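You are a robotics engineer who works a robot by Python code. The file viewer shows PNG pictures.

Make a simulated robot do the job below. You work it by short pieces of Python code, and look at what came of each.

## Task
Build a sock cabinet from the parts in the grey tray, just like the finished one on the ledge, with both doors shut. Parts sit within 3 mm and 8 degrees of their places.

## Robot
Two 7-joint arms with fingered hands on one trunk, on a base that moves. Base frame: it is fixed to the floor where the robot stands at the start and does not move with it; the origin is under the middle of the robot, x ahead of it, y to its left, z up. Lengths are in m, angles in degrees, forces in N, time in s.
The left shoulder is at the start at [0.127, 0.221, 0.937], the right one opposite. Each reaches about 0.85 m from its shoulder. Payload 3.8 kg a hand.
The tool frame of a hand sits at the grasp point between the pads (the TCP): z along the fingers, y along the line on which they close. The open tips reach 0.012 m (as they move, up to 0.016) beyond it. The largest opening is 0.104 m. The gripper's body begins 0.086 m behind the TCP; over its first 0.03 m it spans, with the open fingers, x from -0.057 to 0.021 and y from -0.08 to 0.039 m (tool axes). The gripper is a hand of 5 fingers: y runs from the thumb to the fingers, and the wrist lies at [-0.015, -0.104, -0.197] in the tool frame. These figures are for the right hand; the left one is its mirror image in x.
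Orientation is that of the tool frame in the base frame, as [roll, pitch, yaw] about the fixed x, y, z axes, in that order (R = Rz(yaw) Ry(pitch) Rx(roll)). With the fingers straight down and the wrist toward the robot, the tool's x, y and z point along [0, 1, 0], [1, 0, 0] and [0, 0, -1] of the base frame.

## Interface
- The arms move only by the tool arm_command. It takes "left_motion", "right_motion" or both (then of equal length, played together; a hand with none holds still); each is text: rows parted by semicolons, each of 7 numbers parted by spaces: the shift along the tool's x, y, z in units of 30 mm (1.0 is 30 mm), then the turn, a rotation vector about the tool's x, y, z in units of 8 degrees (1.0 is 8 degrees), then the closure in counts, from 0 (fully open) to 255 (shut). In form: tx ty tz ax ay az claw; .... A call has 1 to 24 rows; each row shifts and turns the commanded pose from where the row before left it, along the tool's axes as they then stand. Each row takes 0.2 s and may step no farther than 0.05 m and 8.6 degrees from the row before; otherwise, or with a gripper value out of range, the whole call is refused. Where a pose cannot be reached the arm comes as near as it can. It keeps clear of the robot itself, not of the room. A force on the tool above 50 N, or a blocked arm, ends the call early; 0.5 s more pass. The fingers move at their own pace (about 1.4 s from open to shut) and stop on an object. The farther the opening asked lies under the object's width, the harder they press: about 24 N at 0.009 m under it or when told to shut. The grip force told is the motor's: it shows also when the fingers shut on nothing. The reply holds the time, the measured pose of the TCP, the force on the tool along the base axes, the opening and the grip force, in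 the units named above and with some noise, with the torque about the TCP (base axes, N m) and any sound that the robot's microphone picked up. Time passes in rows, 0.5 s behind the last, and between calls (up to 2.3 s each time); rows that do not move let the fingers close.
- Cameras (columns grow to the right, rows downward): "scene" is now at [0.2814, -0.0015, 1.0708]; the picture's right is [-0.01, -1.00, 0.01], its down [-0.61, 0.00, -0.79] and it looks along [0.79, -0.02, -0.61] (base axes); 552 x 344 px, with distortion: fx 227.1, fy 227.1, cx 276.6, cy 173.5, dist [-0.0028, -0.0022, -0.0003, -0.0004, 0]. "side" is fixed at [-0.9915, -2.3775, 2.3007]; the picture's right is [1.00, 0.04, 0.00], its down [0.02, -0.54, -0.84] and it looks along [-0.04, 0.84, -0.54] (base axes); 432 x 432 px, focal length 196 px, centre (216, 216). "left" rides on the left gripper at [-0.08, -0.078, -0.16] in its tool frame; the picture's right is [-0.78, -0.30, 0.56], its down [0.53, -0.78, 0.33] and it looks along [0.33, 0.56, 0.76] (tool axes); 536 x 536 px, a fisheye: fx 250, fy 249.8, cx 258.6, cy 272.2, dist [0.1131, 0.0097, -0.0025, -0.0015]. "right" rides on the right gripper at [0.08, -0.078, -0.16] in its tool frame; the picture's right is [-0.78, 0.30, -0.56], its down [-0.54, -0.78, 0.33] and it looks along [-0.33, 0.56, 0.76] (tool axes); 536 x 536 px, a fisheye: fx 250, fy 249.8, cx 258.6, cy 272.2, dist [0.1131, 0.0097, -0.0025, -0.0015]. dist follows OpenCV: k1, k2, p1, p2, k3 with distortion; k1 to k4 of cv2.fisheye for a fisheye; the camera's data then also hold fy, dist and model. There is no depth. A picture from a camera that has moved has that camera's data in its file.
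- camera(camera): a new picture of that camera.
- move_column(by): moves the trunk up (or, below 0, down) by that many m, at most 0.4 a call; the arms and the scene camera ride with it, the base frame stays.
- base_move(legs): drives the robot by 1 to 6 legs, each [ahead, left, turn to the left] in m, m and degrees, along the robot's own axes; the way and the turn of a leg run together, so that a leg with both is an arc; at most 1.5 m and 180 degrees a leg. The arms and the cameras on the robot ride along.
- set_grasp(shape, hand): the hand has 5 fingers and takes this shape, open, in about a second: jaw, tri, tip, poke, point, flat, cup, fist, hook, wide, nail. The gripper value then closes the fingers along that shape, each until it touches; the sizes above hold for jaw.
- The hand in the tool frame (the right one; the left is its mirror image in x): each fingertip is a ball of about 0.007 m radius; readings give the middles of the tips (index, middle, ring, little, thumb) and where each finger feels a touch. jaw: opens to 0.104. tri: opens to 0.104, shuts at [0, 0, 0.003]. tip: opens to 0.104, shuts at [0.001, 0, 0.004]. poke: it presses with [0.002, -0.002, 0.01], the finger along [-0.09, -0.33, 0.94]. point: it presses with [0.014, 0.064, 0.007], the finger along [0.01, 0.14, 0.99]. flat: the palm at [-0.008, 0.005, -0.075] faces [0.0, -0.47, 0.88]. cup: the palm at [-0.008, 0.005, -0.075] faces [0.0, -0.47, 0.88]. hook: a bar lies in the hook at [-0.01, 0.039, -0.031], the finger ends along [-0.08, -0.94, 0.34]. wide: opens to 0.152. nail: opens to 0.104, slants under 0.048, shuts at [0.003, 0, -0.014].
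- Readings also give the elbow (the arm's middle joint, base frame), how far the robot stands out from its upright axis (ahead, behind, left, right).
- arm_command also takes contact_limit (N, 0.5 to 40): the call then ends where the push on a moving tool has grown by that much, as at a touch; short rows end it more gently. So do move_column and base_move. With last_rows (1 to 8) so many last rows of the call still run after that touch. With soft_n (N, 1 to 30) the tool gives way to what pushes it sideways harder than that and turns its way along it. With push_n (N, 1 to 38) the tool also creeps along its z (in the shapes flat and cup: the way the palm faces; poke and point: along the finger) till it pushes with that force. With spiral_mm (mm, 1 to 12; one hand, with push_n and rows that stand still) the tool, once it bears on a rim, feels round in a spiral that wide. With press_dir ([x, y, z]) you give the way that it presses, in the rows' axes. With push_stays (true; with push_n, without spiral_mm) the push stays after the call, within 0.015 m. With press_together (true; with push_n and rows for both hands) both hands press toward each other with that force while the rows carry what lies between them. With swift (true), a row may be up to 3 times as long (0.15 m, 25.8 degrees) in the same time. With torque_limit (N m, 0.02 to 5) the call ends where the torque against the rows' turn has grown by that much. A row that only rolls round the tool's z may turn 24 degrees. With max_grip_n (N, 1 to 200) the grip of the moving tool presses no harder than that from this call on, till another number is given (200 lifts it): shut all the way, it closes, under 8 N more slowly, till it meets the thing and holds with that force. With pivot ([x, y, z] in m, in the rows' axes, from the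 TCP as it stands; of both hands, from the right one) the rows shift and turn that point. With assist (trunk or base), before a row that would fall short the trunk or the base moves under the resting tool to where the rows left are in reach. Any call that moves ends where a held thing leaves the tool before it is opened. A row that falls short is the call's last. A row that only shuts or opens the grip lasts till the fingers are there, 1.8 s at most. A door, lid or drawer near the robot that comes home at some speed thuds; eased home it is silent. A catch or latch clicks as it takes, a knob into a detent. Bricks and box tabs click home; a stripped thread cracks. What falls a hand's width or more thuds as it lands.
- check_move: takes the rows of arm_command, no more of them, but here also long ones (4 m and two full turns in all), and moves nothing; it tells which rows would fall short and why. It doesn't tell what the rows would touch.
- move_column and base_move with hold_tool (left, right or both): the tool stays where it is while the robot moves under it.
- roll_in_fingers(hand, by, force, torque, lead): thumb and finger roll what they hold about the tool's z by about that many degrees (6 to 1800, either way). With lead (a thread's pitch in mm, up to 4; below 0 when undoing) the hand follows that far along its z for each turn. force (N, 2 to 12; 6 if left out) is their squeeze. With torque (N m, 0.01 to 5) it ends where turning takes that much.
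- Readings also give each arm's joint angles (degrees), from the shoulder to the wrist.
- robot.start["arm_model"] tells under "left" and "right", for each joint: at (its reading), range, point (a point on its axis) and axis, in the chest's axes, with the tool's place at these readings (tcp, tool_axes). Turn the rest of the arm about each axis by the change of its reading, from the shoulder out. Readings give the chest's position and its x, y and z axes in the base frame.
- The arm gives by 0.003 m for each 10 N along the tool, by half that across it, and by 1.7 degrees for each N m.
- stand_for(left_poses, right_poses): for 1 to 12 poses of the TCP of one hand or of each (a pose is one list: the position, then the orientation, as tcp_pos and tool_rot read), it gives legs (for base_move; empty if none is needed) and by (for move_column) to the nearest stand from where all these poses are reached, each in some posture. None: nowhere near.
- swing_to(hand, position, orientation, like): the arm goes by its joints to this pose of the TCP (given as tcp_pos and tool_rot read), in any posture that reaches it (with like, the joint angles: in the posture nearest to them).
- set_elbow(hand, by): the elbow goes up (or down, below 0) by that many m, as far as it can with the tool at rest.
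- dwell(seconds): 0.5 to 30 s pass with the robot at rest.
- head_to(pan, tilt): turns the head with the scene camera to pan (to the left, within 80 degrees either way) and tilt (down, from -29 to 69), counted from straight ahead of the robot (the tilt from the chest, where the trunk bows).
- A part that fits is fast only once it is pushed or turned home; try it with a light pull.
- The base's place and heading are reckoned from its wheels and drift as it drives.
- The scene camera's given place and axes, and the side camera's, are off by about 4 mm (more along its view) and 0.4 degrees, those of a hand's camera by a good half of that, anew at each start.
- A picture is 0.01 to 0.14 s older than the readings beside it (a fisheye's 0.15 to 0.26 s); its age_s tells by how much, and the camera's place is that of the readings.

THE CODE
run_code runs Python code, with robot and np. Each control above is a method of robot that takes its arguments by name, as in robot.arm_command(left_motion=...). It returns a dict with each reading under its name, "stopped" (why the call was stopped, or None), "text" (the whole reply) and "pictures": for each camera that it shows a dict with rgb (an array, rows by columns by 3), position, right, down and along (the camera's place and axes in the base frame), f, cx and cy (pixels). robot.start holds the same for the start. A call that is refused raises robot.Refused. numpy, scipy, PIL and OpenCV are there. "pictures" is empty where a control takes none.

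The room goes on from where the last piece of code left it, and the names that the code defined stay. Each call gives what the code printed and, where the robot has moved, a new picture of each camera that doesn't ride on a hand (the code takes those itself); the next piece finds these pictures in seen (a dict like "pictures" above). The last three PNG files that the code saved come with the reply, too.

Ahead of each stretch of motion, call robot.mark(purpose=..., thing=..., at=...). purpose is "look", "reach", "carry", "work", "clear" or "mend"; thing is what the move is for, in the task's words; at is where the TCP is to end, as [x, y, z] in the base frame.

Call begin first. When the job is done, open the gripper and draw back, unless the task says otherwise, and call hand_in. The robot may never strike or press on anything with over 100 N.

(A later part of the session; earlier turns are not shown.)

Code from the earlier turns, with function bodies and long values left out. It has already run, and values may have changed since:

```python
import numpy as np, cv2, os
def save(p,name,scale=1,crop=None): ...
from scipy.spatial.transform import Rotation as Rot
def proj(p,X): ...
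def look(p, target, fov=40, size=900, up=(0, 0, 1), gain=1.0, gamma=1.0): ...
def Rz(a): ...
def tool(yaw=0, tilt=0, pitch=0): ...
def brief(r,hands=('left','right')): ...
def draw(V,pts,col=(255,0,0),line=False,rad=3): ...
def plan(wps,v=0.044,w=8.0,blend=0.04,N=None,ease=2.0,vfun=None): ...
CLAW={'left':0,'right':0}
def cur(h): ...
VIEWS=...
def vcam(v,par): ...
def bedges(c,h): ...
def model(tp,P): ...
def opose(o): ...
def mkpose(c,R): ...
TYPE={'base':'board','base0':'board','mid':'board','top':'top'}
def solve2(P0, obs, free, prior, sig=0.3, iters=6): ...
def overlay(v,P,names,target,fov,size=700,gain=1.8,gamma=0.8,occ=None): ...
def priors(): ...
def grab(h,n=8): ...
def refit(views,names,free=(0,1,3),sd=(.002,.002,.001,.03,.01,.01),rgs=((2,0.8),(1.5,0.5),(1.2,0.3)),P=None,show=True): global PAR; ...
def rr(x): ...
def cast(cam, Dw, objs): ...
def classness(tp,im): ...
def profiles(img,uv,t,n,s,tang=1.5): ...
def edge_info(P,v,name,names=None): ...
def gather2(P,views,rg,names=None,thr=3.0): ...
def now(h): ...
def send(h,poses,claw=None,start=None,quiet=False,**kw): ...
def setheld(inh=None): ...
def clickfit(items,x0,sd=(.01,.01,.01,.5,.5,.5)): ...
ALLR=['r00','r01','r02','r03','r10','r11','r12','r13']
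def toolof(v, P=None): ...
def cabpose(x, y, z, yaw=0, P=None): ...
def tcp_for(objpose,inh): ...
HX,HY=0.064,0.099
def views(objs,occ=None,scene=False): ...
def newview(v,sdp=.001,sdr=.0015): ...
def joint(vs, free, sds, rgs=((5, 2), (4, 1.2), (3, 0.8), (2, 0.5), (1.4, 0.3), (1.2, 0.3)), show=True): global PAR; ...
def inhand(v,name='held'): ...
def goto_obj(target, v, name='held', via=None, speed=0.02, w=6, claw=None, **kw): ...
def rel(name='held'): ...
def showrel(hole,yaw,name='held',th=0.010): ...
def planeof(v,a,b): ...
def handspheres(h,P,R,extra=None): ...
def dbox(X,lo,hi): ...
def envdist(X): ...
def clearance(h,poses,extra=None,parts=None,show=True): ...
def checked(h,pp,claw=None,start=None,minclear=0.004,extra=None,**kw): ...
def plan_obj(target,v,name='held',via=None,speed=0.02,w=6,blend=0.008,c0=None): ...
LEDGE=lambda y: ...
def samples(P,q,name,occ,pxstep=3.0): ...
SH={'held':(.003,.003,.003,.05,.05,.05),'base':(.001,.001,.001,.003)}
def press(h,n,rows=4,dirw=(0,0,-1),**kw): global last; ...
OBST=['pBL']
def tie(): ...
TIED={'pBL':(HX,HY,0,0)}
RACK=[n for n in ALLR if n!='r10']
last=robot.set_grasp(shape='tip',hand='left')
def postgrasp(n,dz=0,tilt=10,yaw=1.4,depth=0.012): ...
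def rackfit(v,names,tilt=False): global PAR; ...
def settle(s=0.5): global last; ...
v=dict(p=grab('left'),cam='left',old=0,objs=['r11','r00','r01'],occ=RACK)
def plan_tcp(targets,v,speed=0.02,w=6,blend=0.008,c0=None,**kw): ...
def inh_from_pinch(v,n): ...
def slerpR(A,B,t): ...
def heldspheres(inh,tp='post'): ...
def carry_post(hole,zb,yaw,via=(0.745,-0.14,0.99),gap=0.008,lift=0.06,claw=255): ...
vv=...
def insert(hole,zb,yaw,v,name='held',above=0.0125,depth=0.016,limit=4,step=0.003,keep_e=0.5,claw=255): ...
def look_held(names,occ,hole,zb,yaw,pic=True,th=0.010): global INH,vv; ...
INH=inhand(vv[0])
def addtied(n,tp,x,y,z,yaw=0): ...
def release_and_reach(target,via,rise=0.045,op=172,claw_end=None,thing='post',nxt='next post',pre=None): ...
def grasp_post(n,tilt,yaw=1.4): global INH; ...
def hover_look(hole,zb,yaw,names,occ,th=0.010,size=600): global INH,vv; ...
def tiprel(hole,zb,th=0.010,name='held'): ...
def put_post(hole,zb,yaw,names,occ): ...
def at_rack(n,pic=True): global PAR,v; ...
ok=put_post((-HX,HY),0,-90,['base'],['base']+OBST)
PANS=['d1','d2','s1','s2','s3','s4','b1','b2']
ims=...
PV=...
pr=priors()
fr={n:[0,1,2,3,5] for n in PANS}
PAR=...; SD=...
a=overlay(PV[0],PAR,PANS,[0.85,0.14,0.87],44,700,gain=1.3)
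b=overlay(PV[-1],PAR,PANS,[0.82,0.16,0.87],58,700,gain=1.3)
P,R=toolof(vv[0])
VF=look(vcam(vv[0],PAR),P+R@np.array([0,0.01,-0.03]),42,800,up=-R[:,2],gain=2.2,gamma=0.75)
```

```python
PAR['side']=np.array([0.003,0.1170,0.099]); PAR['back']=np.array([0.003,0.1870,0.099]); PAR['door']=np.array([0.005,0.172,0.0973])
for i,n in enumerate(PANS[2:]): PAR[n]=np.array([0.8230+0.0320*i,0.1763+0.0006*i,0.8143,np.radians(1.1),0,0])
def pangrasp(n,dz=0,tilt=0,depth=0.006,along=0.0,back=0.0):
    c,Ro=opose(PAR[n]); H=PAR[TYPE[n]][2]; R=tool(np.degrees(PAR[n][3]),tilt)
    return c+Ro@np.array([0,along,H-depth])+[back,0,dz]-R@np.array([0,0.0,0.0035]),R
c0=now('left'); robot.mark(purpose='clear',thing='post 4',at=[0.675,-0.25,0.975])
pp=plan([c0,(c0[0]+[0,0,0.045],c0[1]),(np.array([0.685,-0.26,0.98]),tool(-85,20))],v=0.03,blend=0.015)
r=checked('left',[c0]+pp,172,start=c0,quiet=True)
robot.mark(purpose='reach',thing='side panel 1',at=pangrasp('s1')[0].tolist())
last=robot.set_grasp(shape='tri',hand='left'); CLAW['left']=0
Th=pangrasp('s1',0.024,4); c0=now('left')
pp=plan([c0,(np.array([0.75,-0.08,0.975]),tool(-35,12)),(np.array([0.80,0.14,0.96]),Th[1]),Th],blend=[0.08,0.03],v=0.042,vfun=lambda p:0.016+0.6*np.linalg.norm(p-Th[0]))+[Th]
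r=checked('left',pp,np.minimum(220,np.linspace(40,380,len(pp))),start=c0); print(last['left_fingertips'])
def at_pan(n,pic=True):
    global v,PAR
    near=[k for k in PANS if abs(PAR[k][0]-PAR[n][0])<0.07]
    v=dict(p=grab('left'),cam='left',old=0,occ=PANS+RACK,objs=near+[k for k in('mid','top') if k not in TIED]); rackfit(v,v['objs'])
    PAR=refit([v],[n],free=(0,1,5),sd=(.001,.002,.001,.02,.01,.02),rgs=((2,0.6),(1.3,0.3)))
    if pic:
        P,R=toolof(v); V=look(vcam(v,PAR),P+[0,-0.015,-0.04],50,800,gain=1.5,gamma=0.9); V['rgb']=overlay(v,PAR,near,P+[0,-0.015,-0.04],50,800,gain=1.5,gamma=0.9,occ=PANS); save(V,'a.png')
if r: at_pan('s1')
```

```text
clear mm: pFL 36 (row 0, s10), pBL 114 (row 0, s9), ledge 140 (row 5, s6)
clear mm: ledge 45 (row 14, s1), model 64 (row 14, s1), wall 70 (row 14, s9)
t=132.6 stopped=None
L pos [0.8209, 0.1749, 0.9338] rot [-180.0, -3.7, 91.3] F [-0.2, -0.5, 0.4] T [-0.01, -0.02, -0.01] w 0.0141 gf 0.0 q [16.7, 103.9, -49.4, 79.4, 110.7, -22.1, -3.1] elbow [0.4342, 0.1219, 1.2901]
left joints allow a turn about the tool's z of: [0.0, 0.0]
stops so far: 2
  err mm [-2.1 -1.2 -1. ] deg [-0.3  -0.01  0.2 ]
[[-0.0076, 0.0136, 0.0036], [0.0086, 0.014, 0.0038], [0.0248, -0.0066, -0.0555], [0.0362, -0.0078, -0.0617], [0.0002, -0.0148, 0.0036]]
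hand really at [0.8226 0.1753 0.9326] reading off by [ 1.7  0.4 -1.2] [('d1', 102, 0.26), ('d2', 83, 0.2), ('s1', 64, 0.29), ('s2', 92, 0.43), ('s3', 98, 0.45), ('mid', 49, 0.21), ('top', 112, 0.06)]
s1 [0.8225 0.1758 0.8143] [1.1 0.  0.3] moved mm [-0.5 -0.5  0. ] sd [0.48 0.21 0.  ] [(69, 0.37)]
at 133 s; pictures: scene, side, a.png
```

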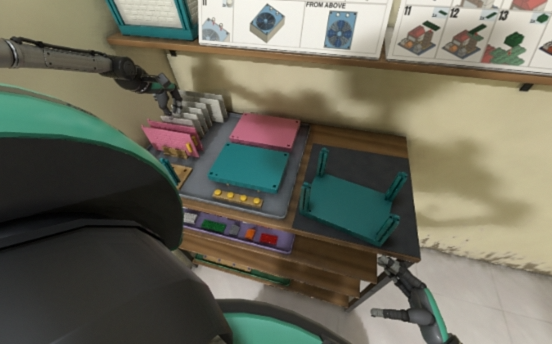

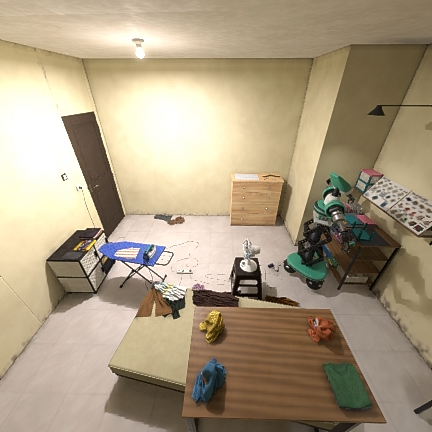

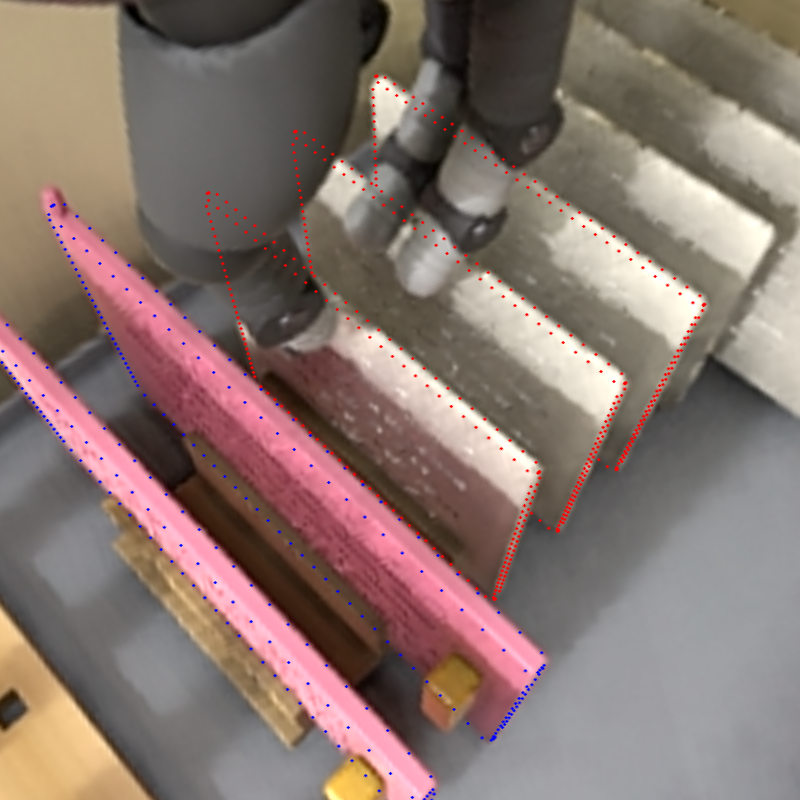

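```python
def grasp_pan(n,tilt,depth,along=0.0,back=0.0,grip=14):
    global INH
    c0=now('left'); e=cur('left')[0]-c0[0]; T=pangrasp(n,0,tilt,depth,along,back)
    pp,_=plan_tcp([(T[0]+[0,0,depth+0.009],T[1]),T],v,speed=0.005,c0=c0,ease=0); pp=[(P+0.5*e*min(1,(i+1)/2),R) for i,(P,R) in enumerate(pp)]
    r=checked('left',pp,start=c0,contact_limit=4)
    if r is None: return None
    if r['stopped']: return None
    c0=now('left'); send('left',[c0,c0],255,start=c0,max_grip_n=grip); print(last['left_fingertips'])
    w=dict(p=grab('left'),cam='left',old=0,occ=PANS+RACK); PANS.remove(n); rackfit(w,[k for k in PANS if abs(PAR[k][0]-PAR[n][0])<0.07]+[k for k in('mid','top') if k not in TIED])
    TYPE['held']=TYPE[n]; PAR['held']=PAR[n].copy(); w['objs']=['held']; w['occ']=PANS
    globals()['PAR']=refit([w],['held'],free=(0,1,3,5),sd=(.001,.001,.001,.02,.01,.04),rgs=((3,0.8),(2,0.6),(1.3,0.3))); INH=inhand(w); print(INH)
    P,R=toolof(w); save(overlay(w,PAR,['held'],P+[0,-0.015,-0.04],50,700,gain=1.5,gamma=0.9,occ=PANS),'a.png'); return r
r=grasp_pan('s1',4,0.007,back=-0.0005)
```

```text
clear mm: ledge 48 (row 0, s1), model 67 (row 0, s1), wall 70 (row 0, s9)
t=134.1 stopped=None
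L pos [0.8214, 0.1762, 0.9106] rot [-180.0, -4.3, 91.3] F [-1.1, -1.1, 2.2] T [-0.01, -0.09, 0.0] w 0.014 gf 0.1 q [15.2, 101.1, -49.1, 77.8, 107.7, -20.4, -1.9] elbow [0.4378, 0.1206, 1.2751]
left_touch: [-, [0.008, 0.034, -0.0011], -, -, -]
left joints allow a turn about the tool's z of: [0.0, 0.0]
stops so far: 2
  err mm [-0.2  0.6 -0.9] deg [0.19 0.12 0.11]
t=135.4 stopped=None
L pos [0.8213, 0.1754, 0.9105] rot [-179.8, -4.2, 91.2] F [0.0, 1.0, 0.3] T [-0.01, -0.05, -0.04] w 0.0001 gf 13.8 q [15.2, 100.9, -49.0, 77.7, 107.7, -20.6, -2.0] elbow [0.44, 0.1232, 1.2732]
left_mean force: [-0.22, -0.04, 0.65]
left_touch: [[-0.0091, 0.0023, 0.0046], [0.0094, 0.0015, 0.0038], -, -, [-0.0002, -0.0025, 0.0029]]
right_mean force: [-0.11, 0.09, 0.07]
left joints allow a turn about the tool's z of: [0.0, 0.0]
stops so far: 2
  err mm [-0.3 -0.2 -1. ] deg [0.04 0.25 0.03]
[[-0.0092, 0.0065, 0.004], [0.0089, 0.0075, 0.0036], [0.0253, -0.0065, -0.0591], [0.0365, -0.0089, -0.0656], [0.0003, -0.008, 0.0035]]
hand really at [0.8228 0.1766 0.9095] reading off by [ 1.5  1.2 -1. ] [('d1', 101, 0.34), ('d2', 96, 0.22), ('s2', 70, 0.68), ('s3', 82, 0.43), ('mid', 45, 0.21), ('top', 123, 0.05)]
held [0.8225 0.1758 0.8143] [1.31 0.   0.34] moved mm [0.1 0.  0. ] sd [0.58 0.17 0.  ] [(69, 0.28)]
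(array([-0.0078,  0.0001,  0.0949]), array([[-0.0017,  0.9973,  0.0736],
       [ 1.    ,  0.0016,  0.0025],
       [ 0.0024,  0.0736, -0.9973]]))
at 135 s; pictures: scene, side, a.png
```

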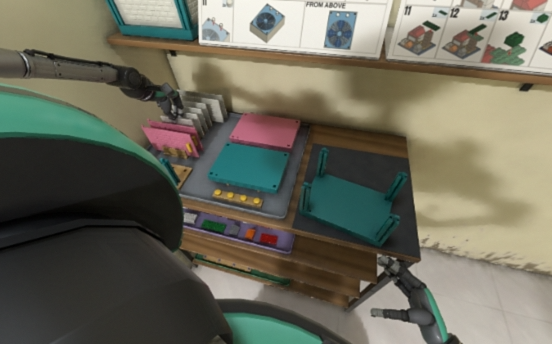

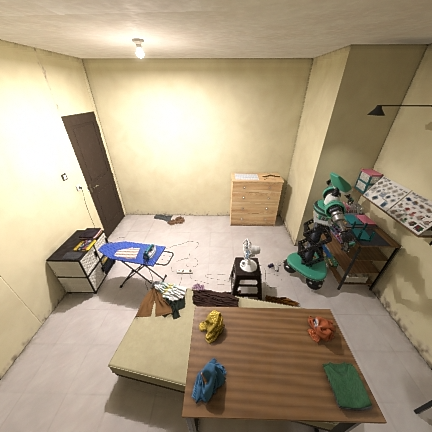

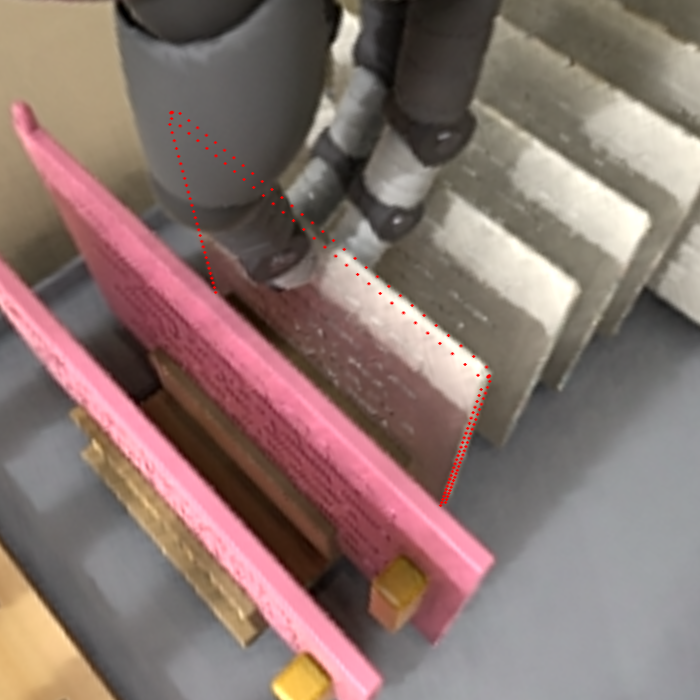

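```python
def heldpts(tp):
    if tp=='post': return np.array([[a*.01,b*.01,z] for a in(-1,1) for b in(-1,1) for z in(0,.03,.06)]+[[0,0,-.01]])
    if tp in('board','top'):
        E=np.array(bedges([0,0,0],PAR['half']))
    else:
        th_,L,H=PAR[tp][:3]; E=np.array(bedges([0,0,H/2],[th_/2,L/2,H/2]))
    X=np.vstack([np.linspace(a,b,max(int(np.linalg.norm(b-a)/0.012),2)) for a,b in E])
    if tp=='door': X=np.vstack([X,[[0,L/2-0.003,-0.012],[0,L/2-0.003,H+0.009],[-0.014,-L/2+0.012,0.033],[-0.014,-L/2+0.012,0.065]]])
    return X
def heldclear(pp,inh,parts,skip0=0,skip1=0):
    Xh=heldpts(TYPE['held'])@inh[1].T+inh[0]; worst={}; boxes=[(n,*opose(PAR[n]),model(TYPE[n],PAR)[0]) for n in parts]
    dense=[]
    for a,b in zip(pp[:-1],pp[1:]): dense+=[(a[0]+(b[0]-a[0])*t,slerpR(a[1],b[1],t)) for t in (0,1/3,2/3)]
    dense.append(pp[-1])
    for i,(P,R) in enumerate(dense):
        if i<3*skip0 or i>=len(dense)-3*skip1: continue
        X=Xh@R.T+P; d=envdist(X)
        for n,c,Ro,B in boxes:
            Xl=(X-c)@Ro; d[n]=np.min([dbox(Xl,b[:3]-b[3:],b[:3]+b[3:]) for b in B],0)
        for k,g in d.items():
            if k not in worst or g.min()<worst[k][0]: worst[k]=(g.min(),i/3)
    ws=sorted(worst.items(),key=lambda t:t[1][0]); print('held clear mm:',', '.join('%s %.0f (row %.0f)'%(k,v[0]*1000,v[1]) for k,v in ws[:5])); return ws[0][1][0]
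def loose(): return [k for k in('mid','top') if k not in TIED]
def carry_pan(Tobj,via,lift=0.038,yout=0.0,thing='panel',blends=None):
    c0=now('left'); Th=tcp_for(Tobj,INH); robot.mark(purpose='carry',thing=thing,at=Th[0].tolist())
    out=c0[0]+[0,0,lift]+Rz(1.1)@np.array([0,yout-c0[0][1],0.004])
    wps=[c0,(c0[0]+[0,0,lift],c0[1]),(out,c0[1])]+[(np.array(p,float),slerpR(c0[1],Th[1],t)) for p,t in via]+[(Th[0]+[0,0,0.018],Th[1]),Th]
    pp=plan(wps,blend=blends or [0.012,0.035]+[0.06]*len(via)+[0.015],v=0.04,w=7.5,vfun=lambda p:0.012+0.45*min(np.linalg.norm(p-Th[0]),np.linalg.norm(p-c0[0])))
    heldclear(pp,INH,OBST+RACK+PANS+loose()); print(len(pp),'rows'); return pp+[pp[-1]],c0
pp,c0=carry_pan(cabpose(0,-HY,0.115,-90),via=[((0.74,-0.12,1.03),0.45),((0.69,-0.28,1.065),0.9)],thing='side panel 1 to the right posts')
clearance('left',pp)
```

```text
held clear mm: pBR 6 (row 26), pFR 6 (row 26), mid 15 (row 5), table 18 (row 0), top 26 (row 5)
27 rows
clear mm: ledge 37 (row 5, s2), poster 54 (row 4, s0), model 56 (row 5, s2)
at 135 s; pictures: scene, side
```

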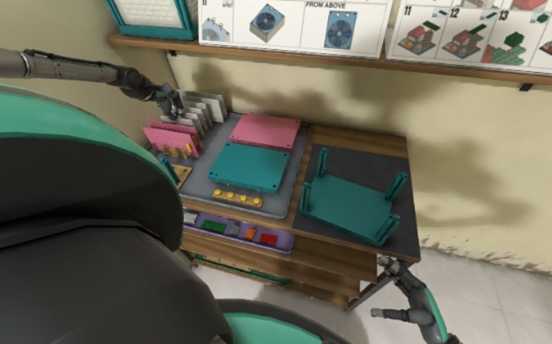

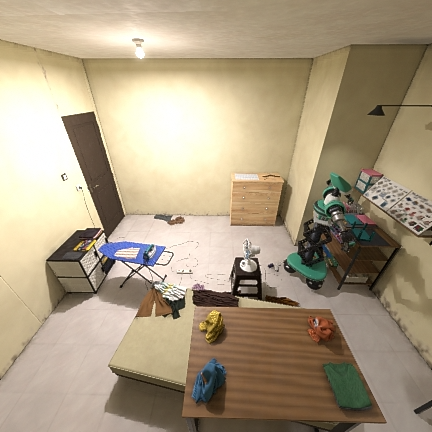

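```python
def extract(lift=0.038,yout=0.0,dx=0.0):
    global INH
    c0=now('left'); out=c0[0]+[dx,0,lift]+Rz(1.1)@np.array([0,yout-c0[0][1],0.006])
    pp=plan([c0,(c0[0]+[0,0,lift],c0[1]),(out,c0[1])],blend=0.012,v=0.04,vfun=lambda p:0.012+0.45*np.linalg.norm(p-c0[0]))
    heldclear(pp,INH,RACK+PANS+loose()); r=checked('left',pp+[pp[-1]],255,start=c0)
    if r is None: return None
    setheld(); w=dict(p=grab('left'),cam='left',old=0,occ=PANS+loose(),objs=['held']); old=INH
    globals()['PAR']=refit([w],['held'],free=range(6),sd=(.003,.002,.001,.05,.04,.05),rgs=((7,2.5),(5,2),(4,1.2),(3,0.8),(2,0.6),(1.3,0.3))); INH=inhand(w)
    print('change in hand mm',((INH[0]-old[0])*1000).round(1),'deg',np.degrees(Rot.from_matrix(INH[1]@old[1].T).as_rotvec()).round(1))
    P,R=toolof(w); save(overlay(w,PAR,['held'],PAR['held'][:3]+[0,-0.01,0.06],56,700,gain=1.4,gamma=0.9),'a.png'); return r
r=extract()
```

```text
held clear mm: mid 16 (row 5), table 17 (row 0), top 27 (row 5), d2 27 (row 2), s2 30 (row 0)
clear mm: ledge 36 (row 8, s2), poster 53 (row 4, s0), model 55 (row 6, s2)
t=137.9 stopped=None
L pos [0.8257, -0.0001, 0.9545] rot [180.0, -4.0, 91.2] F [-0.8, -1.0, 0.0] T [-0.02, -0.02, 0.0] w 0.0001 gf 13.9 q [-4.1, 110.0, -22.3, 104.7, 64.1, -31.4, 57.4] elbow [0.4575, 0.1021, 1.3227]
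left_touch: [[-0.0081, 0.0033, 0.0038], [0.0089, 0.0019, 0.004], -, -, [0.0002, -0.0022, 0.003]]
left joints allow a turn about the tool's z of: [10.0, -140.0]
stops so far: 2
  err mm [ 0.4 -0.1 -0.7] deg [-0.14  0.05  0.03]
held [0.8248 0.0003 0.8599] [ 4.32 -0.12  0.61] moved mm [-1.   1.5  0.6] sd [0.24 0.28 0.76] [(104, 0.13)]
change in hand mm [ 1.6 -1.  -0.5] deg [ 0.7  0.1 -3.2]
at 138 s; pictures: scene, side, a.png
```

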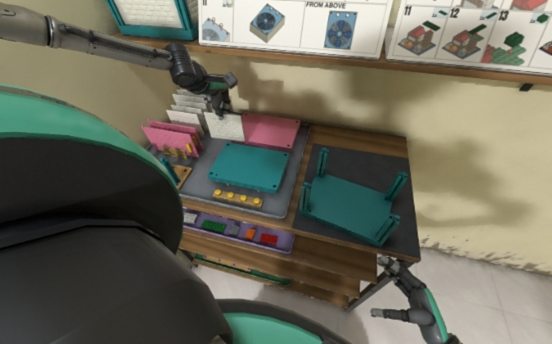

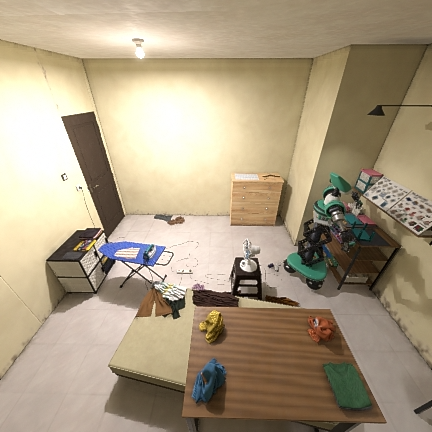

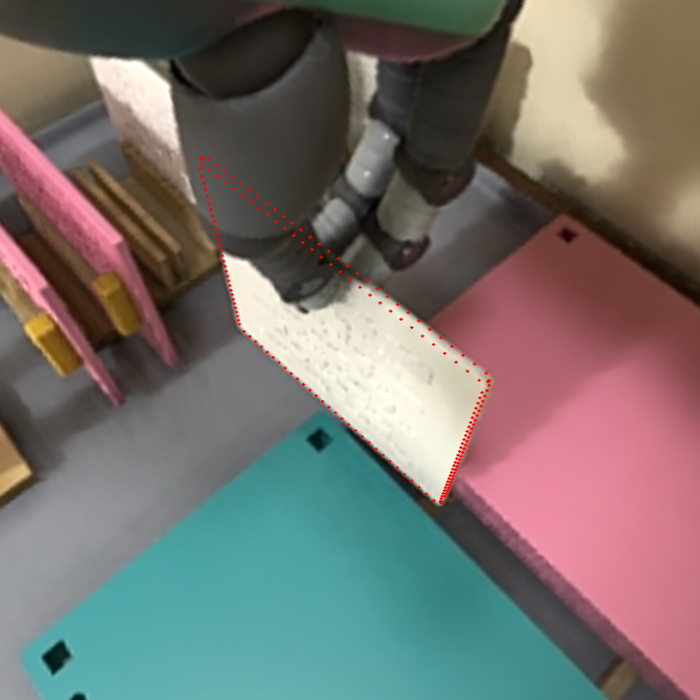

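```python
def carry_to(Tobj,via,thing='panel',blend=0.06,up=0.018,minheld=0.003):
    c0=now('left'); Th=tcp_for(Tobj,INH); robot.mark(purpose='carry',thing=thing,at=Th[0].tolist())
    wps=[c0]+[(np.array(p,float),slerpR(c0[1],Th[1],t) if np.isscalar(t) else t) for p,t in via]+[(Th[0]+[0,0,up],Th[1]),Th]
    pp=plan(wps,blend=[blend]*len(via)+[0.015],v=0.038,w=7.5,vfun=lambda p:0.012+0.45*np.linalg.norm(p-Th[0]))
    if heldclear(pp,INH,OBST+RACK+PANS+loose())<minheld: print('NOT MOVED'); return None
    return checked('left',pp+[pp[-1]],255,start=c0)
def corners(x,y,zb,yaw):
    # lower corners of the held panel against their places, in the panel's goal frame (x across, y along)
    c,R=rel(); L=PAR[TYPE['held']][1]; Rg=Rz(yaw); out=[]
    for s in(-1,1): out.append(Rg.T@(c+R@np.array([0,s*L/2,0])-np.array([x,y,zb]))-np.array([0,s*L/2,0]))
    print('lower corners off mm',(np.array(out)*1000).round(2).tolist(),'rot',np.degrees(Rot.from_matrix(Rg.T@R).as_rotvec()).round(2)); return np.array(out)
def pan_look(goal,names,wide=False,dims=False,pic=True,scene=True,fov=(56,50)):
    global vv,INH
    setheld(); vv=views(['held']+names,list(dict.fromkeys(['held']+names+OBST)),scene=scene); tp=TYPE['held']
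    fr={'held':range(6),'base':[0,1,2,3]}; sd_={'held':(.004,.004,.003,.05,.04,.04),'base':SH['base']}
    if dims: fr[tp]=[0,1,2]; sd_[tp]=(.0005,.001,.001)
    for w in vv: w['objs']=[k for k in w['objs'] if k in('held','base') or k in TIED]
    joint_tied(vv,fr,sd_,rgs=((7,2.5),(5,2),(4,1.2),(3,0.8),(2,0.5),(1.4,0.3),(1.2,0.3)) if wide else ((4,1.2),(3,0.8),(2,0.5),(1.4,0.3),(1.2,0.3)),show=wide); INH=inhand(vv[0])
    out=corners(*goal)
    if pic:
        c=PAR['held'][:3]; save(np.hstack([overlay(vv[0],PAR,['held']+names,c+[0,0,0.02],fov[0],700,gain=1.4,occ=vv[0]['occ']),overlay(vv[1],PAR,['held']+names,c+[0,0,0.02],fov[1],700,gain=1.4,occ=vv[0]['occ'])]),'a.png')
    return out
_opose=opose
def joint_tied(vs,free,sds,rgs,show=True):
    # as joint(), with the standing parts riding on the bottom board
    global PAR
    for w in vs:
        if 'id' not in w: newview(w)
    P=PAR; pr=priors(); pr.update({n:(P[n].copy(),np.array(sds[n],float)) for n in free}); fr=dict(free); fr.update({'v%d'%w['id']:None for w in vs})
    for rg,sg in rgs:
        obs=gather2(P,vs,rg); P,SD,rs=solve3(P,obs,fr,pr,sg,iters=4)
    PAR=P
    if show:
        for n in free: print(n,P[n][:3],np.degrees(P[n][3:]).round(2),'moved',((P[n][:3]-pr[n][0][:3])*1000).round(1),'sd',(SD[n][:3]*1000).round(2))
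        for w in vs: print('  view',w['cam'],(P['v%d'%w['id']]*1000).round(1),[(o[1],len(e),round(float(np.median(np.abs(e))),2)) for o,e in zip(obs,rs) if o[0] is w])
def solve3(P0,obs,free,prior,sig=0.3,iters=4):
    P={k:np.array(x,float) for k,x in P0.items()}; idx=[(k,i) for k,ii in free.items() for i in (range(len(P[k])) if ii is None else ii)]
    shp={'board':('half','hole'),'top':('half','hole'),'post':('post',),'side':('side',),'back':('back',),'door':('door',)}
    def pose(name): return cabpose(*TIED[name],P=P) if name in TIED and name not in free else opose(P[name])
    def r1(o):
        w,name,ei,tt,m,n,wt=o; E=model(TYPE[name],P)[1]; c,R=pose(name); X=(E[ei,0]+(E[ei,1]-E[ei,0])*tt[:,None])@R.T+c
        return ((proj(vcam(w,P),X)-m)*n).sum(1)
    Js={}
    for it in range(iters):
        H=np.zeros((len(idx),)*2); gvec=np.zeros(len(idx))
        for oi,o in enumerate(obs):
            w,name=o[:2]; e=r1(o)
            if oi not in Js:
                dep={name,w['cam'],'v%s'%w.get('id')}|set(shp[TYPE[name]])|({'base'} if name in TIED else set())
                js=[j for j,(k,i) in enumerate(idx) if k in dep]; J=np.zeros((len(e),len(js)))
                for a,j in enumerate(js):
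                    k,i=idx[j]; P[k][i]+=1e-5; J[:,a]=(r1(o)-e)/1e-5; P[k][i]-=1e-5
                Js[oi]=(js,J)
            js,J=Js[oi]; W=0.25*o[6]**2/(sig**2+e**2)
            if js: H[np.ix_(js,js)]+=J.T@(J*W[:,None]); gvec[js]+=J.T@(W*e)
        for j,(k,i) in enumerate(idx):
            mu,sd_=prior[k]; H[j,j]+=1/sd_[i]**2; gvec[j]+=(P[k][i]-mu[i])/sd_[i]**2
        dx=-np.linalg.solve(H,gvec)
        for j,(k,i) in enumerate(idx): P[k][i]+=dx[j]
    for n in TIED:
        if n not in free: P[n]=mkpose(*pose(n))
    C=np.sqrt(np.diag(np.linalg.inv(H))); SD={}
    for j,(k,i) in enumerate(idx): SD.setdefault(k,np.zeros(len(P[k])))[i]=C[j]
    return P,SD,[r1(o) for o in obs]
r=carry_to(cabpose(0,-HY,0.115,-90),via=[((0.745,-0.12,1.03),0.45),((0.69,-0.28,1.065),0.9)],thing='side panel 1 to the right posts')
if r: pan_look((0,-HY,0.1,-90),['base','pBR','pFR','pBL','pFL'],wide=True,dims=True)
```

```text
held clear mm: pFR 6 (row 20), pBR 6 (row 20), mid 23 (row 0), pFL 30 (row 12), top 35 (row 0)
clear mm: ledge 35 (row 4, s6), poster 63 (row 0, s0), model 64 (row 0, s2)
t=142.4 stopped=None
L pos [0.6768, -0.5029, 1.0388] rot [179.0, -4.0, -13.0] F [0.1, -0.6, -0.3] T [0.01, -0.01, -0.01] w 0.0001 gf 14.3 q [58.3, 26.4, -46.7, 98.7, 75.2, -81.8, -29.4] elbow [0.5876, -0.1218, 1.1017]
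left_touch: [[-0.0083, 0.0033, 0.0037], [0.009, 0.0025, 0.005], -, -, [0.0005, -0.0019, 0.0028]]
left joints allow a turn about the tool's z of: [140.0, -100.0]
stops so far: 2
  err mm [-0.3  0.7  0.6] deg [-0.35  0.23  0.29]
held [ 0.6771 -0.5033  0.9433] [-100.13   -0.22    1.38] moved [ 0.1  0.4 -0.8] sd [0.57 0.55 0.55]
base [ 0.6957 -0.4058  0.8174] [-10.13] moved [ 0.4  0.6 -0.4] sd [0.53 0.54 0.53]
side [0.0029 0.1181 0.099 ] [] moved [-0.1  1.1  0. ] sd [0.16 0.31 0.32]
  view left [-0.9 -0.7  0.6  0.4 -1.3  1.1] [('held', 112, 0.2), ('base', 75, 0.22), ('pBR', 79, 0.18), ('pFR', 78, 0.31), ('pBL', 124, 0.11), ('pFL', 71, 0.39)]
  view right [-0.6  0.9  0.1 -0.3  0.5 -0.5] [('held', 148, 0.22), ('base', 69, 0.13), ('pBR', 113, 0.18), ('pFR', 163, 0.22), ('pBL', 87, 0.13), ('pFL', 115, 0.19)]
  view scene [ 0.2 -0.2 -0.2  0.1 -0.9 -0.1] [('held', 59, 0.4), ('base', 79, 0.14), ('pBR', 60, 0.25), ('pFR', 100, 0.44), ('pBL', 60, 0.25), ('pFL', 74, 0.34)]
lower corners off mm [[0.28, -1.12, 15.4], [0.26, -1.12, 14.96]] rot [-0.22  1.38  0.  ]
at 142 s; pictures: scene, side, a.png
```

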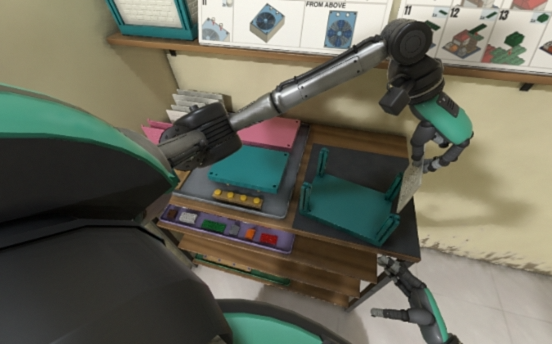

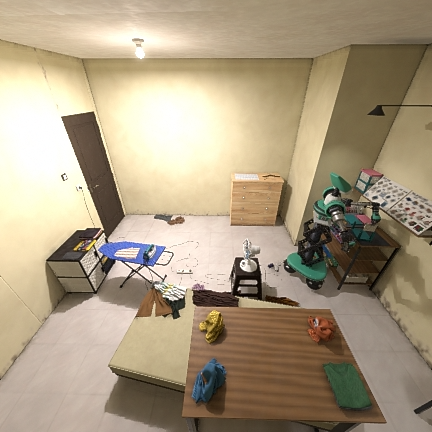

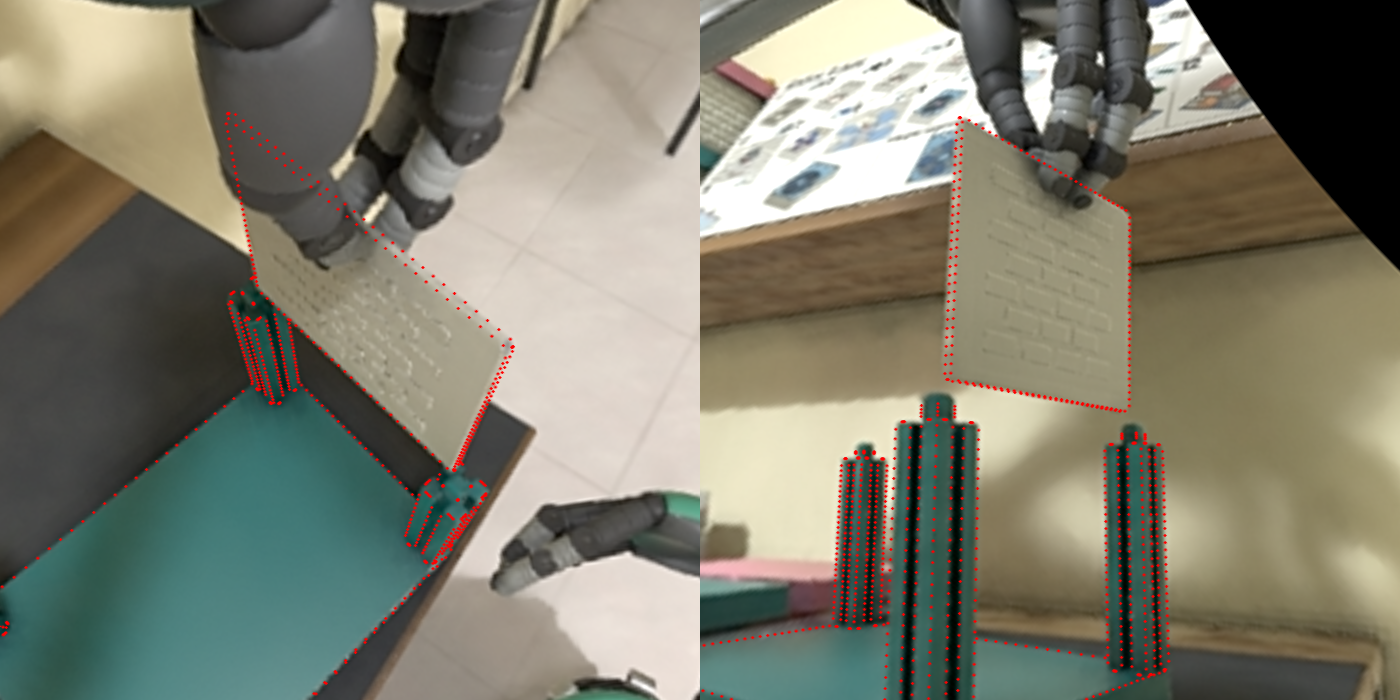

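```python
import inspect
o=pan_look((0,-HY,0.1,-90),['base','pBR','pFR','pBL','pFL']); print(o); brief(last); print({k:np.round(PAR[k],4) for k in ['post','side','back','door','board','base','held'] if k in PAR}); print(list(PAR))
```

```text
lower corners off mm [[0.28, -1.13, 15.43], [0.28, -1.13, 14.96]] rot [-0.23  1.4  -0.  ]
[[ 0.0003 -0.0011  0.0154]
 [ 0.0003 -0.0011  0.015 ]]
t=142.4 stopped=None
L pos [0.6768, -0.5029, 1.0388] rot [179.0, -4.0, -13.0] F [0.1, -0.6, -0.3] T [0.01, -0.01, -0.01] w 0.0001 gf 14.3 q [58.3, 26.4, -46.7, 98.7, 75.2, -81.8, -29.4] elbow [0.5876, -0.1218, 1.1017]
R pos [0.5102, -0.4961, 0.8199] rot [-133.9, -89.9, 35.3] F [-0.2, -0.4, -0.3] T [0.01, 0.02, 0.04] w 0.1035 gf 0.1 q [42.4, 50.5, -106.4, 87.8, -134.8, -50.3, -91.3] elbow [0.2272, -0.7994, 1.0732]
left_touch: [[-0.0083, 0.0033, 0.0037], [0.009, 0.0025, 0.005], -, -, [0.0005, -0.0019, 0.0028]]
left joints allow a turn about the tool's z of: [140.0, -100.0]
stops so far: 2
{'post': array([0.0099, 0.0026, 0.0999, 0.004 , 0.01  ]), 'side': array([0.0029, 0.1181, 0.099 ]), 'back': array([0.003, 0.187, 0.099]), 'door': array([0.005 , 0.172 , 0.0973]), 'base': array([ 0.6958, -0.4055,  0.8172, -0.1766]), 'held': array([ 0.6772, -0.5031,  0.9432, -1.7475, -0.004 ,  0.0244])}
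['half', 'base', 'mid', 'top', 'left', 'right', 'scene', 'wo', 'v0', 'v1', 'v2', 'v3', 'v4', 'v5', 'v6', 'v7', 'v8', 'v9', 'base0', 'hole', 'post', 'r00', 'r01', 'r02', 'r03', 'r10', 'r11', 'r12', 'r13', 'v10', 'v11', 'v12', 'v13', 'v14', 'v15', 'held', 'v16', 'v17', 'v18', 'v1019', 'v1020', 'v1021', 'v1022', 'v1023', 'v1024', 'v1025', 'v1026', 'v1027', 'v1028', 'v1029', 'v1030', 'pBL', 'v1031', 'v1032', 'v1033', 'v1034', 'v1035', 'v1036', 'v1037', 'v1038', 'v1039', 'v1040', 'v1041', 'v1042', 'v1043', 'v1044', 'v1045', 'v1046', 'pBR', 'v1047', 'v1048', 'v1049', 'v1050', 'v1051', 'v1052', 'v1053', 'v1054', 'pFR', 'v1055', 'v1056', 'v1057', 'v1058', 'v1059', 'v1060', 'v1061', 'v1062', 'pFL', 'side', 'back', 'door', 'd1', 'd2', 's1', 's2', 's3', 's4', 'b1', 'b2', 'v1063', 'v1064', 'v1065', 'v1066', 'v1067', 'v1068', 'v1069', 'v1070', 'v1071']
at 142 s; pictures: a.png
```

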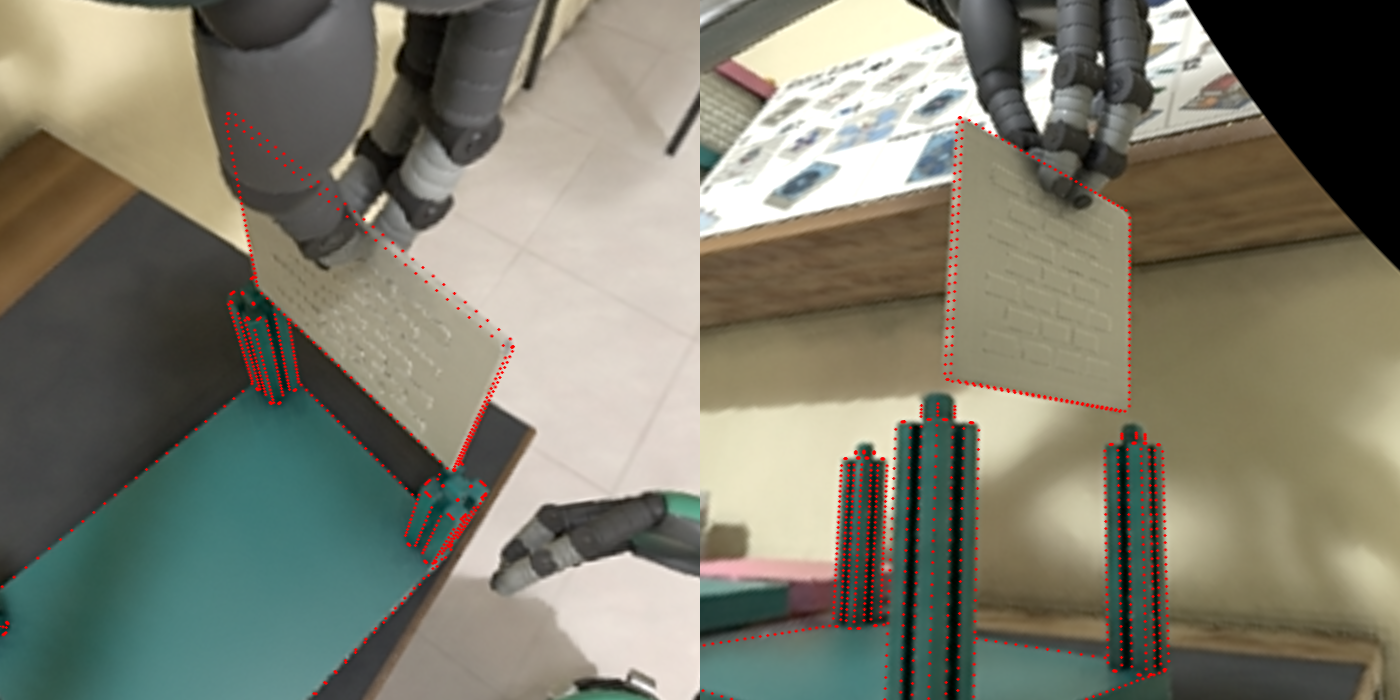

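```python
def lower_pan(x,y,zf,yaw,names,z1=0.1125,z2=0.1025,ke=0.5):
    c0=now('left'); e=cur('left')[0]-c0[0]
    pp,_=plan_obj(cabpose(x,y,zf+z1,yaw),vv[0],speed=0.003,w=2,c0=c0)
    pp=[(P+ke*e*np.array([1,1,0])*(i+1)/len(pp),R) for i,(P,R) in enumerate(pp)]
    n=int(np.ceil((z1-z2)/0.004)); dn=[(pp[-1][0]-[0,0,(z1-z2)*k/n],pp[-1][1]) for k in range(1,n+1)]
    robot.mark(purpose='carry',thing='panel into the grooves of the posts',at=dn[-1][0].tolist())
    r=send('left',pp+dn,255,start=c0,contact_limit=3)
    return pan_look((x,y,zf+0.1,yaw),names)
o=lower_pan(0,-HY,0,-90,['base','pBR','pFR','pBL','pFL'])
```

```text
t=144.1 stopped=None
L pos [0.6766, -0.5005, 1.0264] rot [178.2, -4.6, -13.0] F [0.2, -0.2, -0.2] T [0.0, 0.03, 0.0] w 0.0001 gf 13.6 q [56.3, 27.6, -46.4, 99.7, 74.8, -79.9, -30.6] elbow [0.5828, -0.1127, 1.0939]
left_touch: [[-0.0084, 0.0025, 0.0036], [0.0094, 0.0018, 0.0036], -, -, [0.0005, -0.0018, 0.0032]]
left joints allow a turn about the tool's z of: [150.0, -190.0]
stops so far: 2
  err mm [-1.4  0.3  0.6] deg [ 0.12 -0.18  0.19]
lower corners off mm [[-1.63, -0.91, 2.78], [-1.79, -0.92, 2.76]] rot [-0.01  0.46  0.08]
at 144 s; pictures: scene, side, a.png
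```

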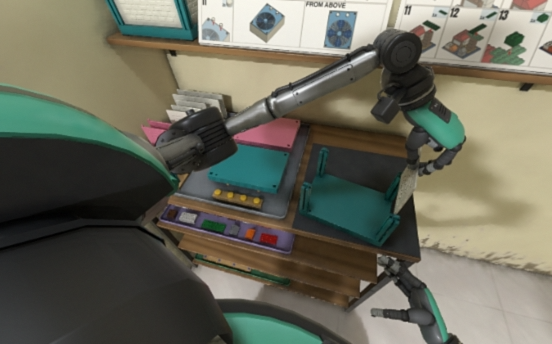

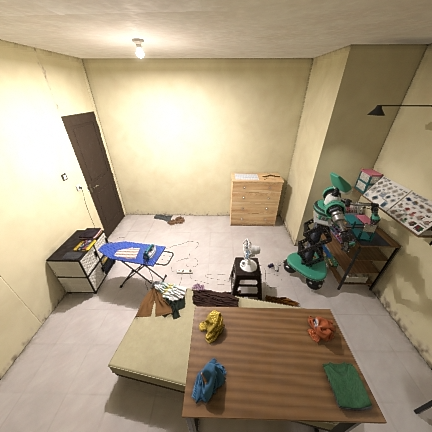

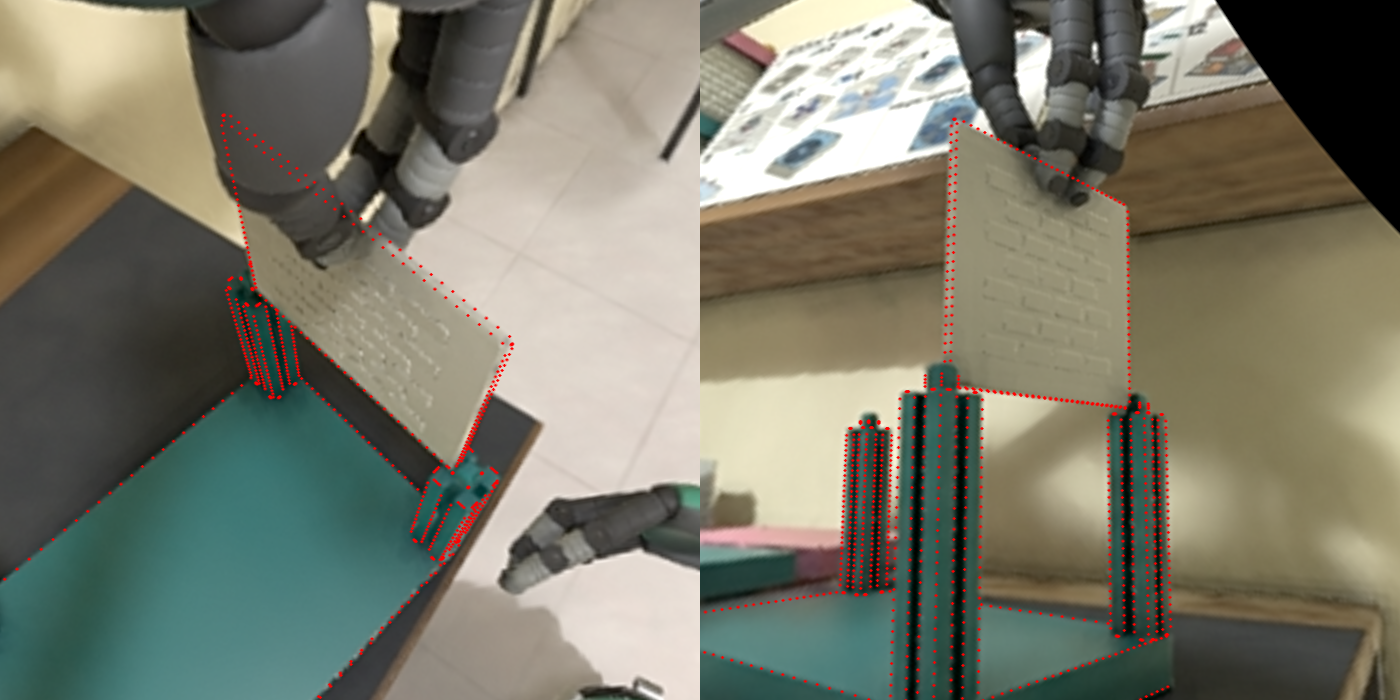

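```python
r=insert((0,-HY),0.0,-90,vv[0],above=0.1015,depth=0.007,limit=3,step=0.0025,keep_e=1.0)
o=pan_look((0,-HY,0.1,-90),['base','pBR','pFR','pBL','pFL'])
```

```text
t=145.5 stopped=None
L pos [0.677, -0.502, 1.0171] rot [177.5, -4.3, -13.4] F [0.6, 0.0, 0.0] T [0.0, 0.1, -0.03] w 0.0001 gf 14.0 q [55.3, 27.6, -46.4, 98.8, 75.2, -78.9, -32.2] elbow [0.5811, -0.1137, 1.0888]
left_touch: [[-0.0085, 0.0014, 0.0035], [0.0079, 0.0017, 0.004], -, -, [0.0004, -0.0018, 0.0031]]
left joints allow a turn about the tool's z of: [140.0, -110.0]
stops so far: 2
  err mm [-1.7  0.  -0.6] deg [-0.02  0.18 -0.12]
lower corners off mm [[-2.94, -7.27, 0.58], [2.37, -7.88, -10.1]] rot [-5.2  -0.2  -2.57]
at 146 s; pictures: scene, side, a.png
```

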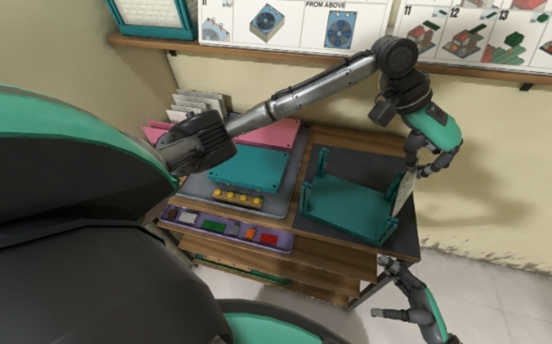

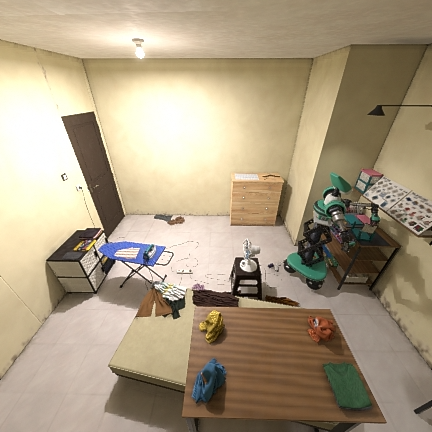

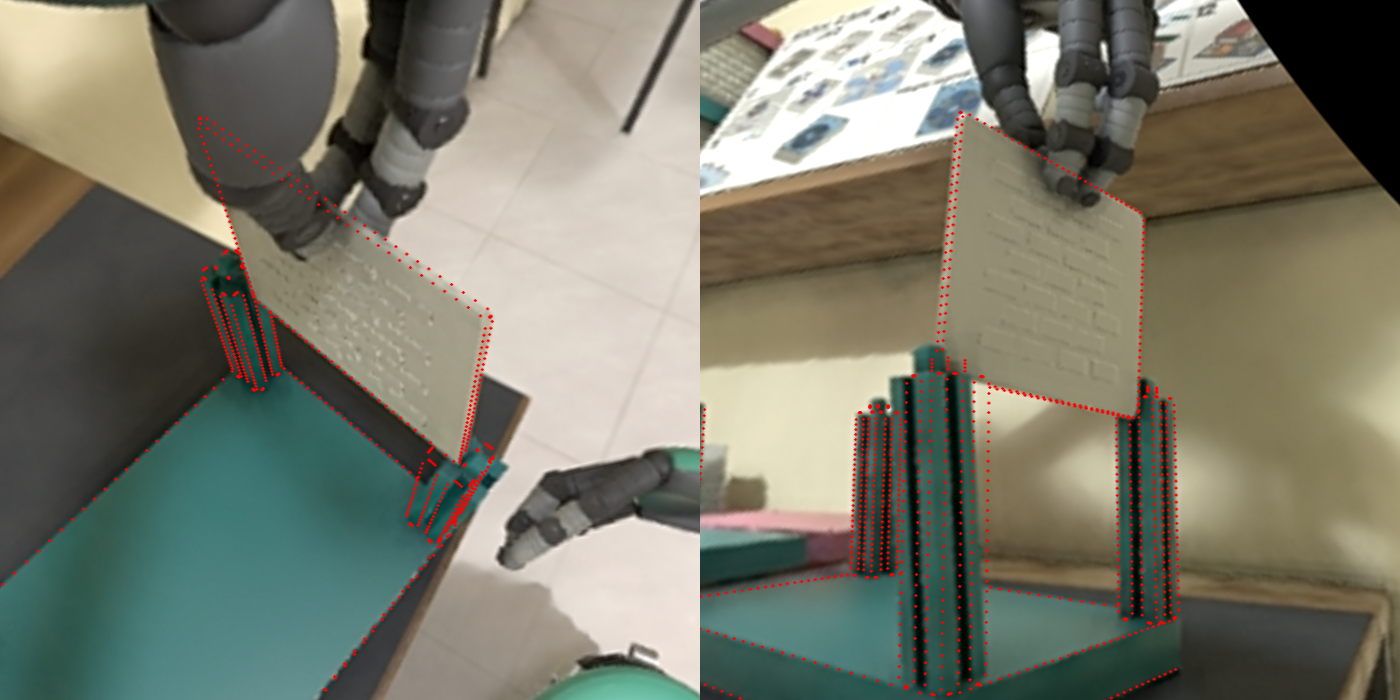

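```python
c=cabpose(-HX,-HY,0.1)[0]
ims=[look(vcam(vv[0],PAR),c+[0,0,-0.01],18,600,gain=1.8,gamma=0.8)['rgb'],look(vcam(vv[1],PAR),c,18,600,gain=1.6,gamma=0.8)['rgb'],look(vcam(vv[1],PAR),c-[0,0,0.1],18,600,gain=1.6,gamma=0.8)['rgb']]
c=cabpose(HX,-HY,0.1)[0]
ims2=[look(vcam(vv[0],PAR),c+[0,0,-0.01],18,600,gain=1.8,gamma=0.8)['rgb'],look(vcam(vv[1],PAR),c,14,600,gain=1.6,gamma=0.8)['rgb'],look(vcam(vv[2],PAR),cabpose(0,-HY,0.1)[0],26,600,gain=1.6,gamma=0.8)['rgb']]
save(np.vstack([np.hstack(ims),np.hstack(ims2)]),'a.png')
TYPE['t1']='post'; PAR['t1']=PAR['pFR'].copy(); TYPE['t2']='post'; PAR['t2']=PAR['pBR'].copy()
v2=[dict(w) for w in vv]
for w in v2: w['objs']=['t1','t2']; w['occ']=['t1','t2','held','base']
P2=refit(v2,['t1','t2'],free=range(6),sd=(.001,.001,.001,.05,.08,.08),rgs=((9,3),(7,2.5),(5,2),(4,1.2),(3,0.8),(2,0.5),(1.3,0.3)))
for n in('t1','t2'):
    c,R=opose(P2[n]); cb,Rb=cabpose(0,0,0); print(n,(Rb.T@(c-cb)*1000).round(1),np.degrees(Rot.from_matrix(Rb.T@R).as_rotvec()).round(2))
print(PAR['base'])
```

```text
t1 [ 0.6143 -0.4931  0.8268] [-9.86 -1.28 -4.07] moved mm [-0.2 -1.  -1. ] sd [0.31 0.28 0.32] [(58, 0.21), (164, 0.19), (81, 0.34)]
t2 [ 0.7405 -0.5151  0.8279] [-9.86 -0.11 -0.1 ] moved mm [ 0.1 -0.2  0.1] sd [0.29 0.21 0.56] [(84, 0.14), (77, 0.21), (43, 0.35)]
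t1 [ -64. -100.   -1.] [-1.26 -4.07  0.37]
t2 [ 64.1 -99.1   0.1] [-0.11 -0.1   0.42]
[ 0.6951 -0.4061  0.8171 -0.1795]
at 146 s; pictures: a.png
```

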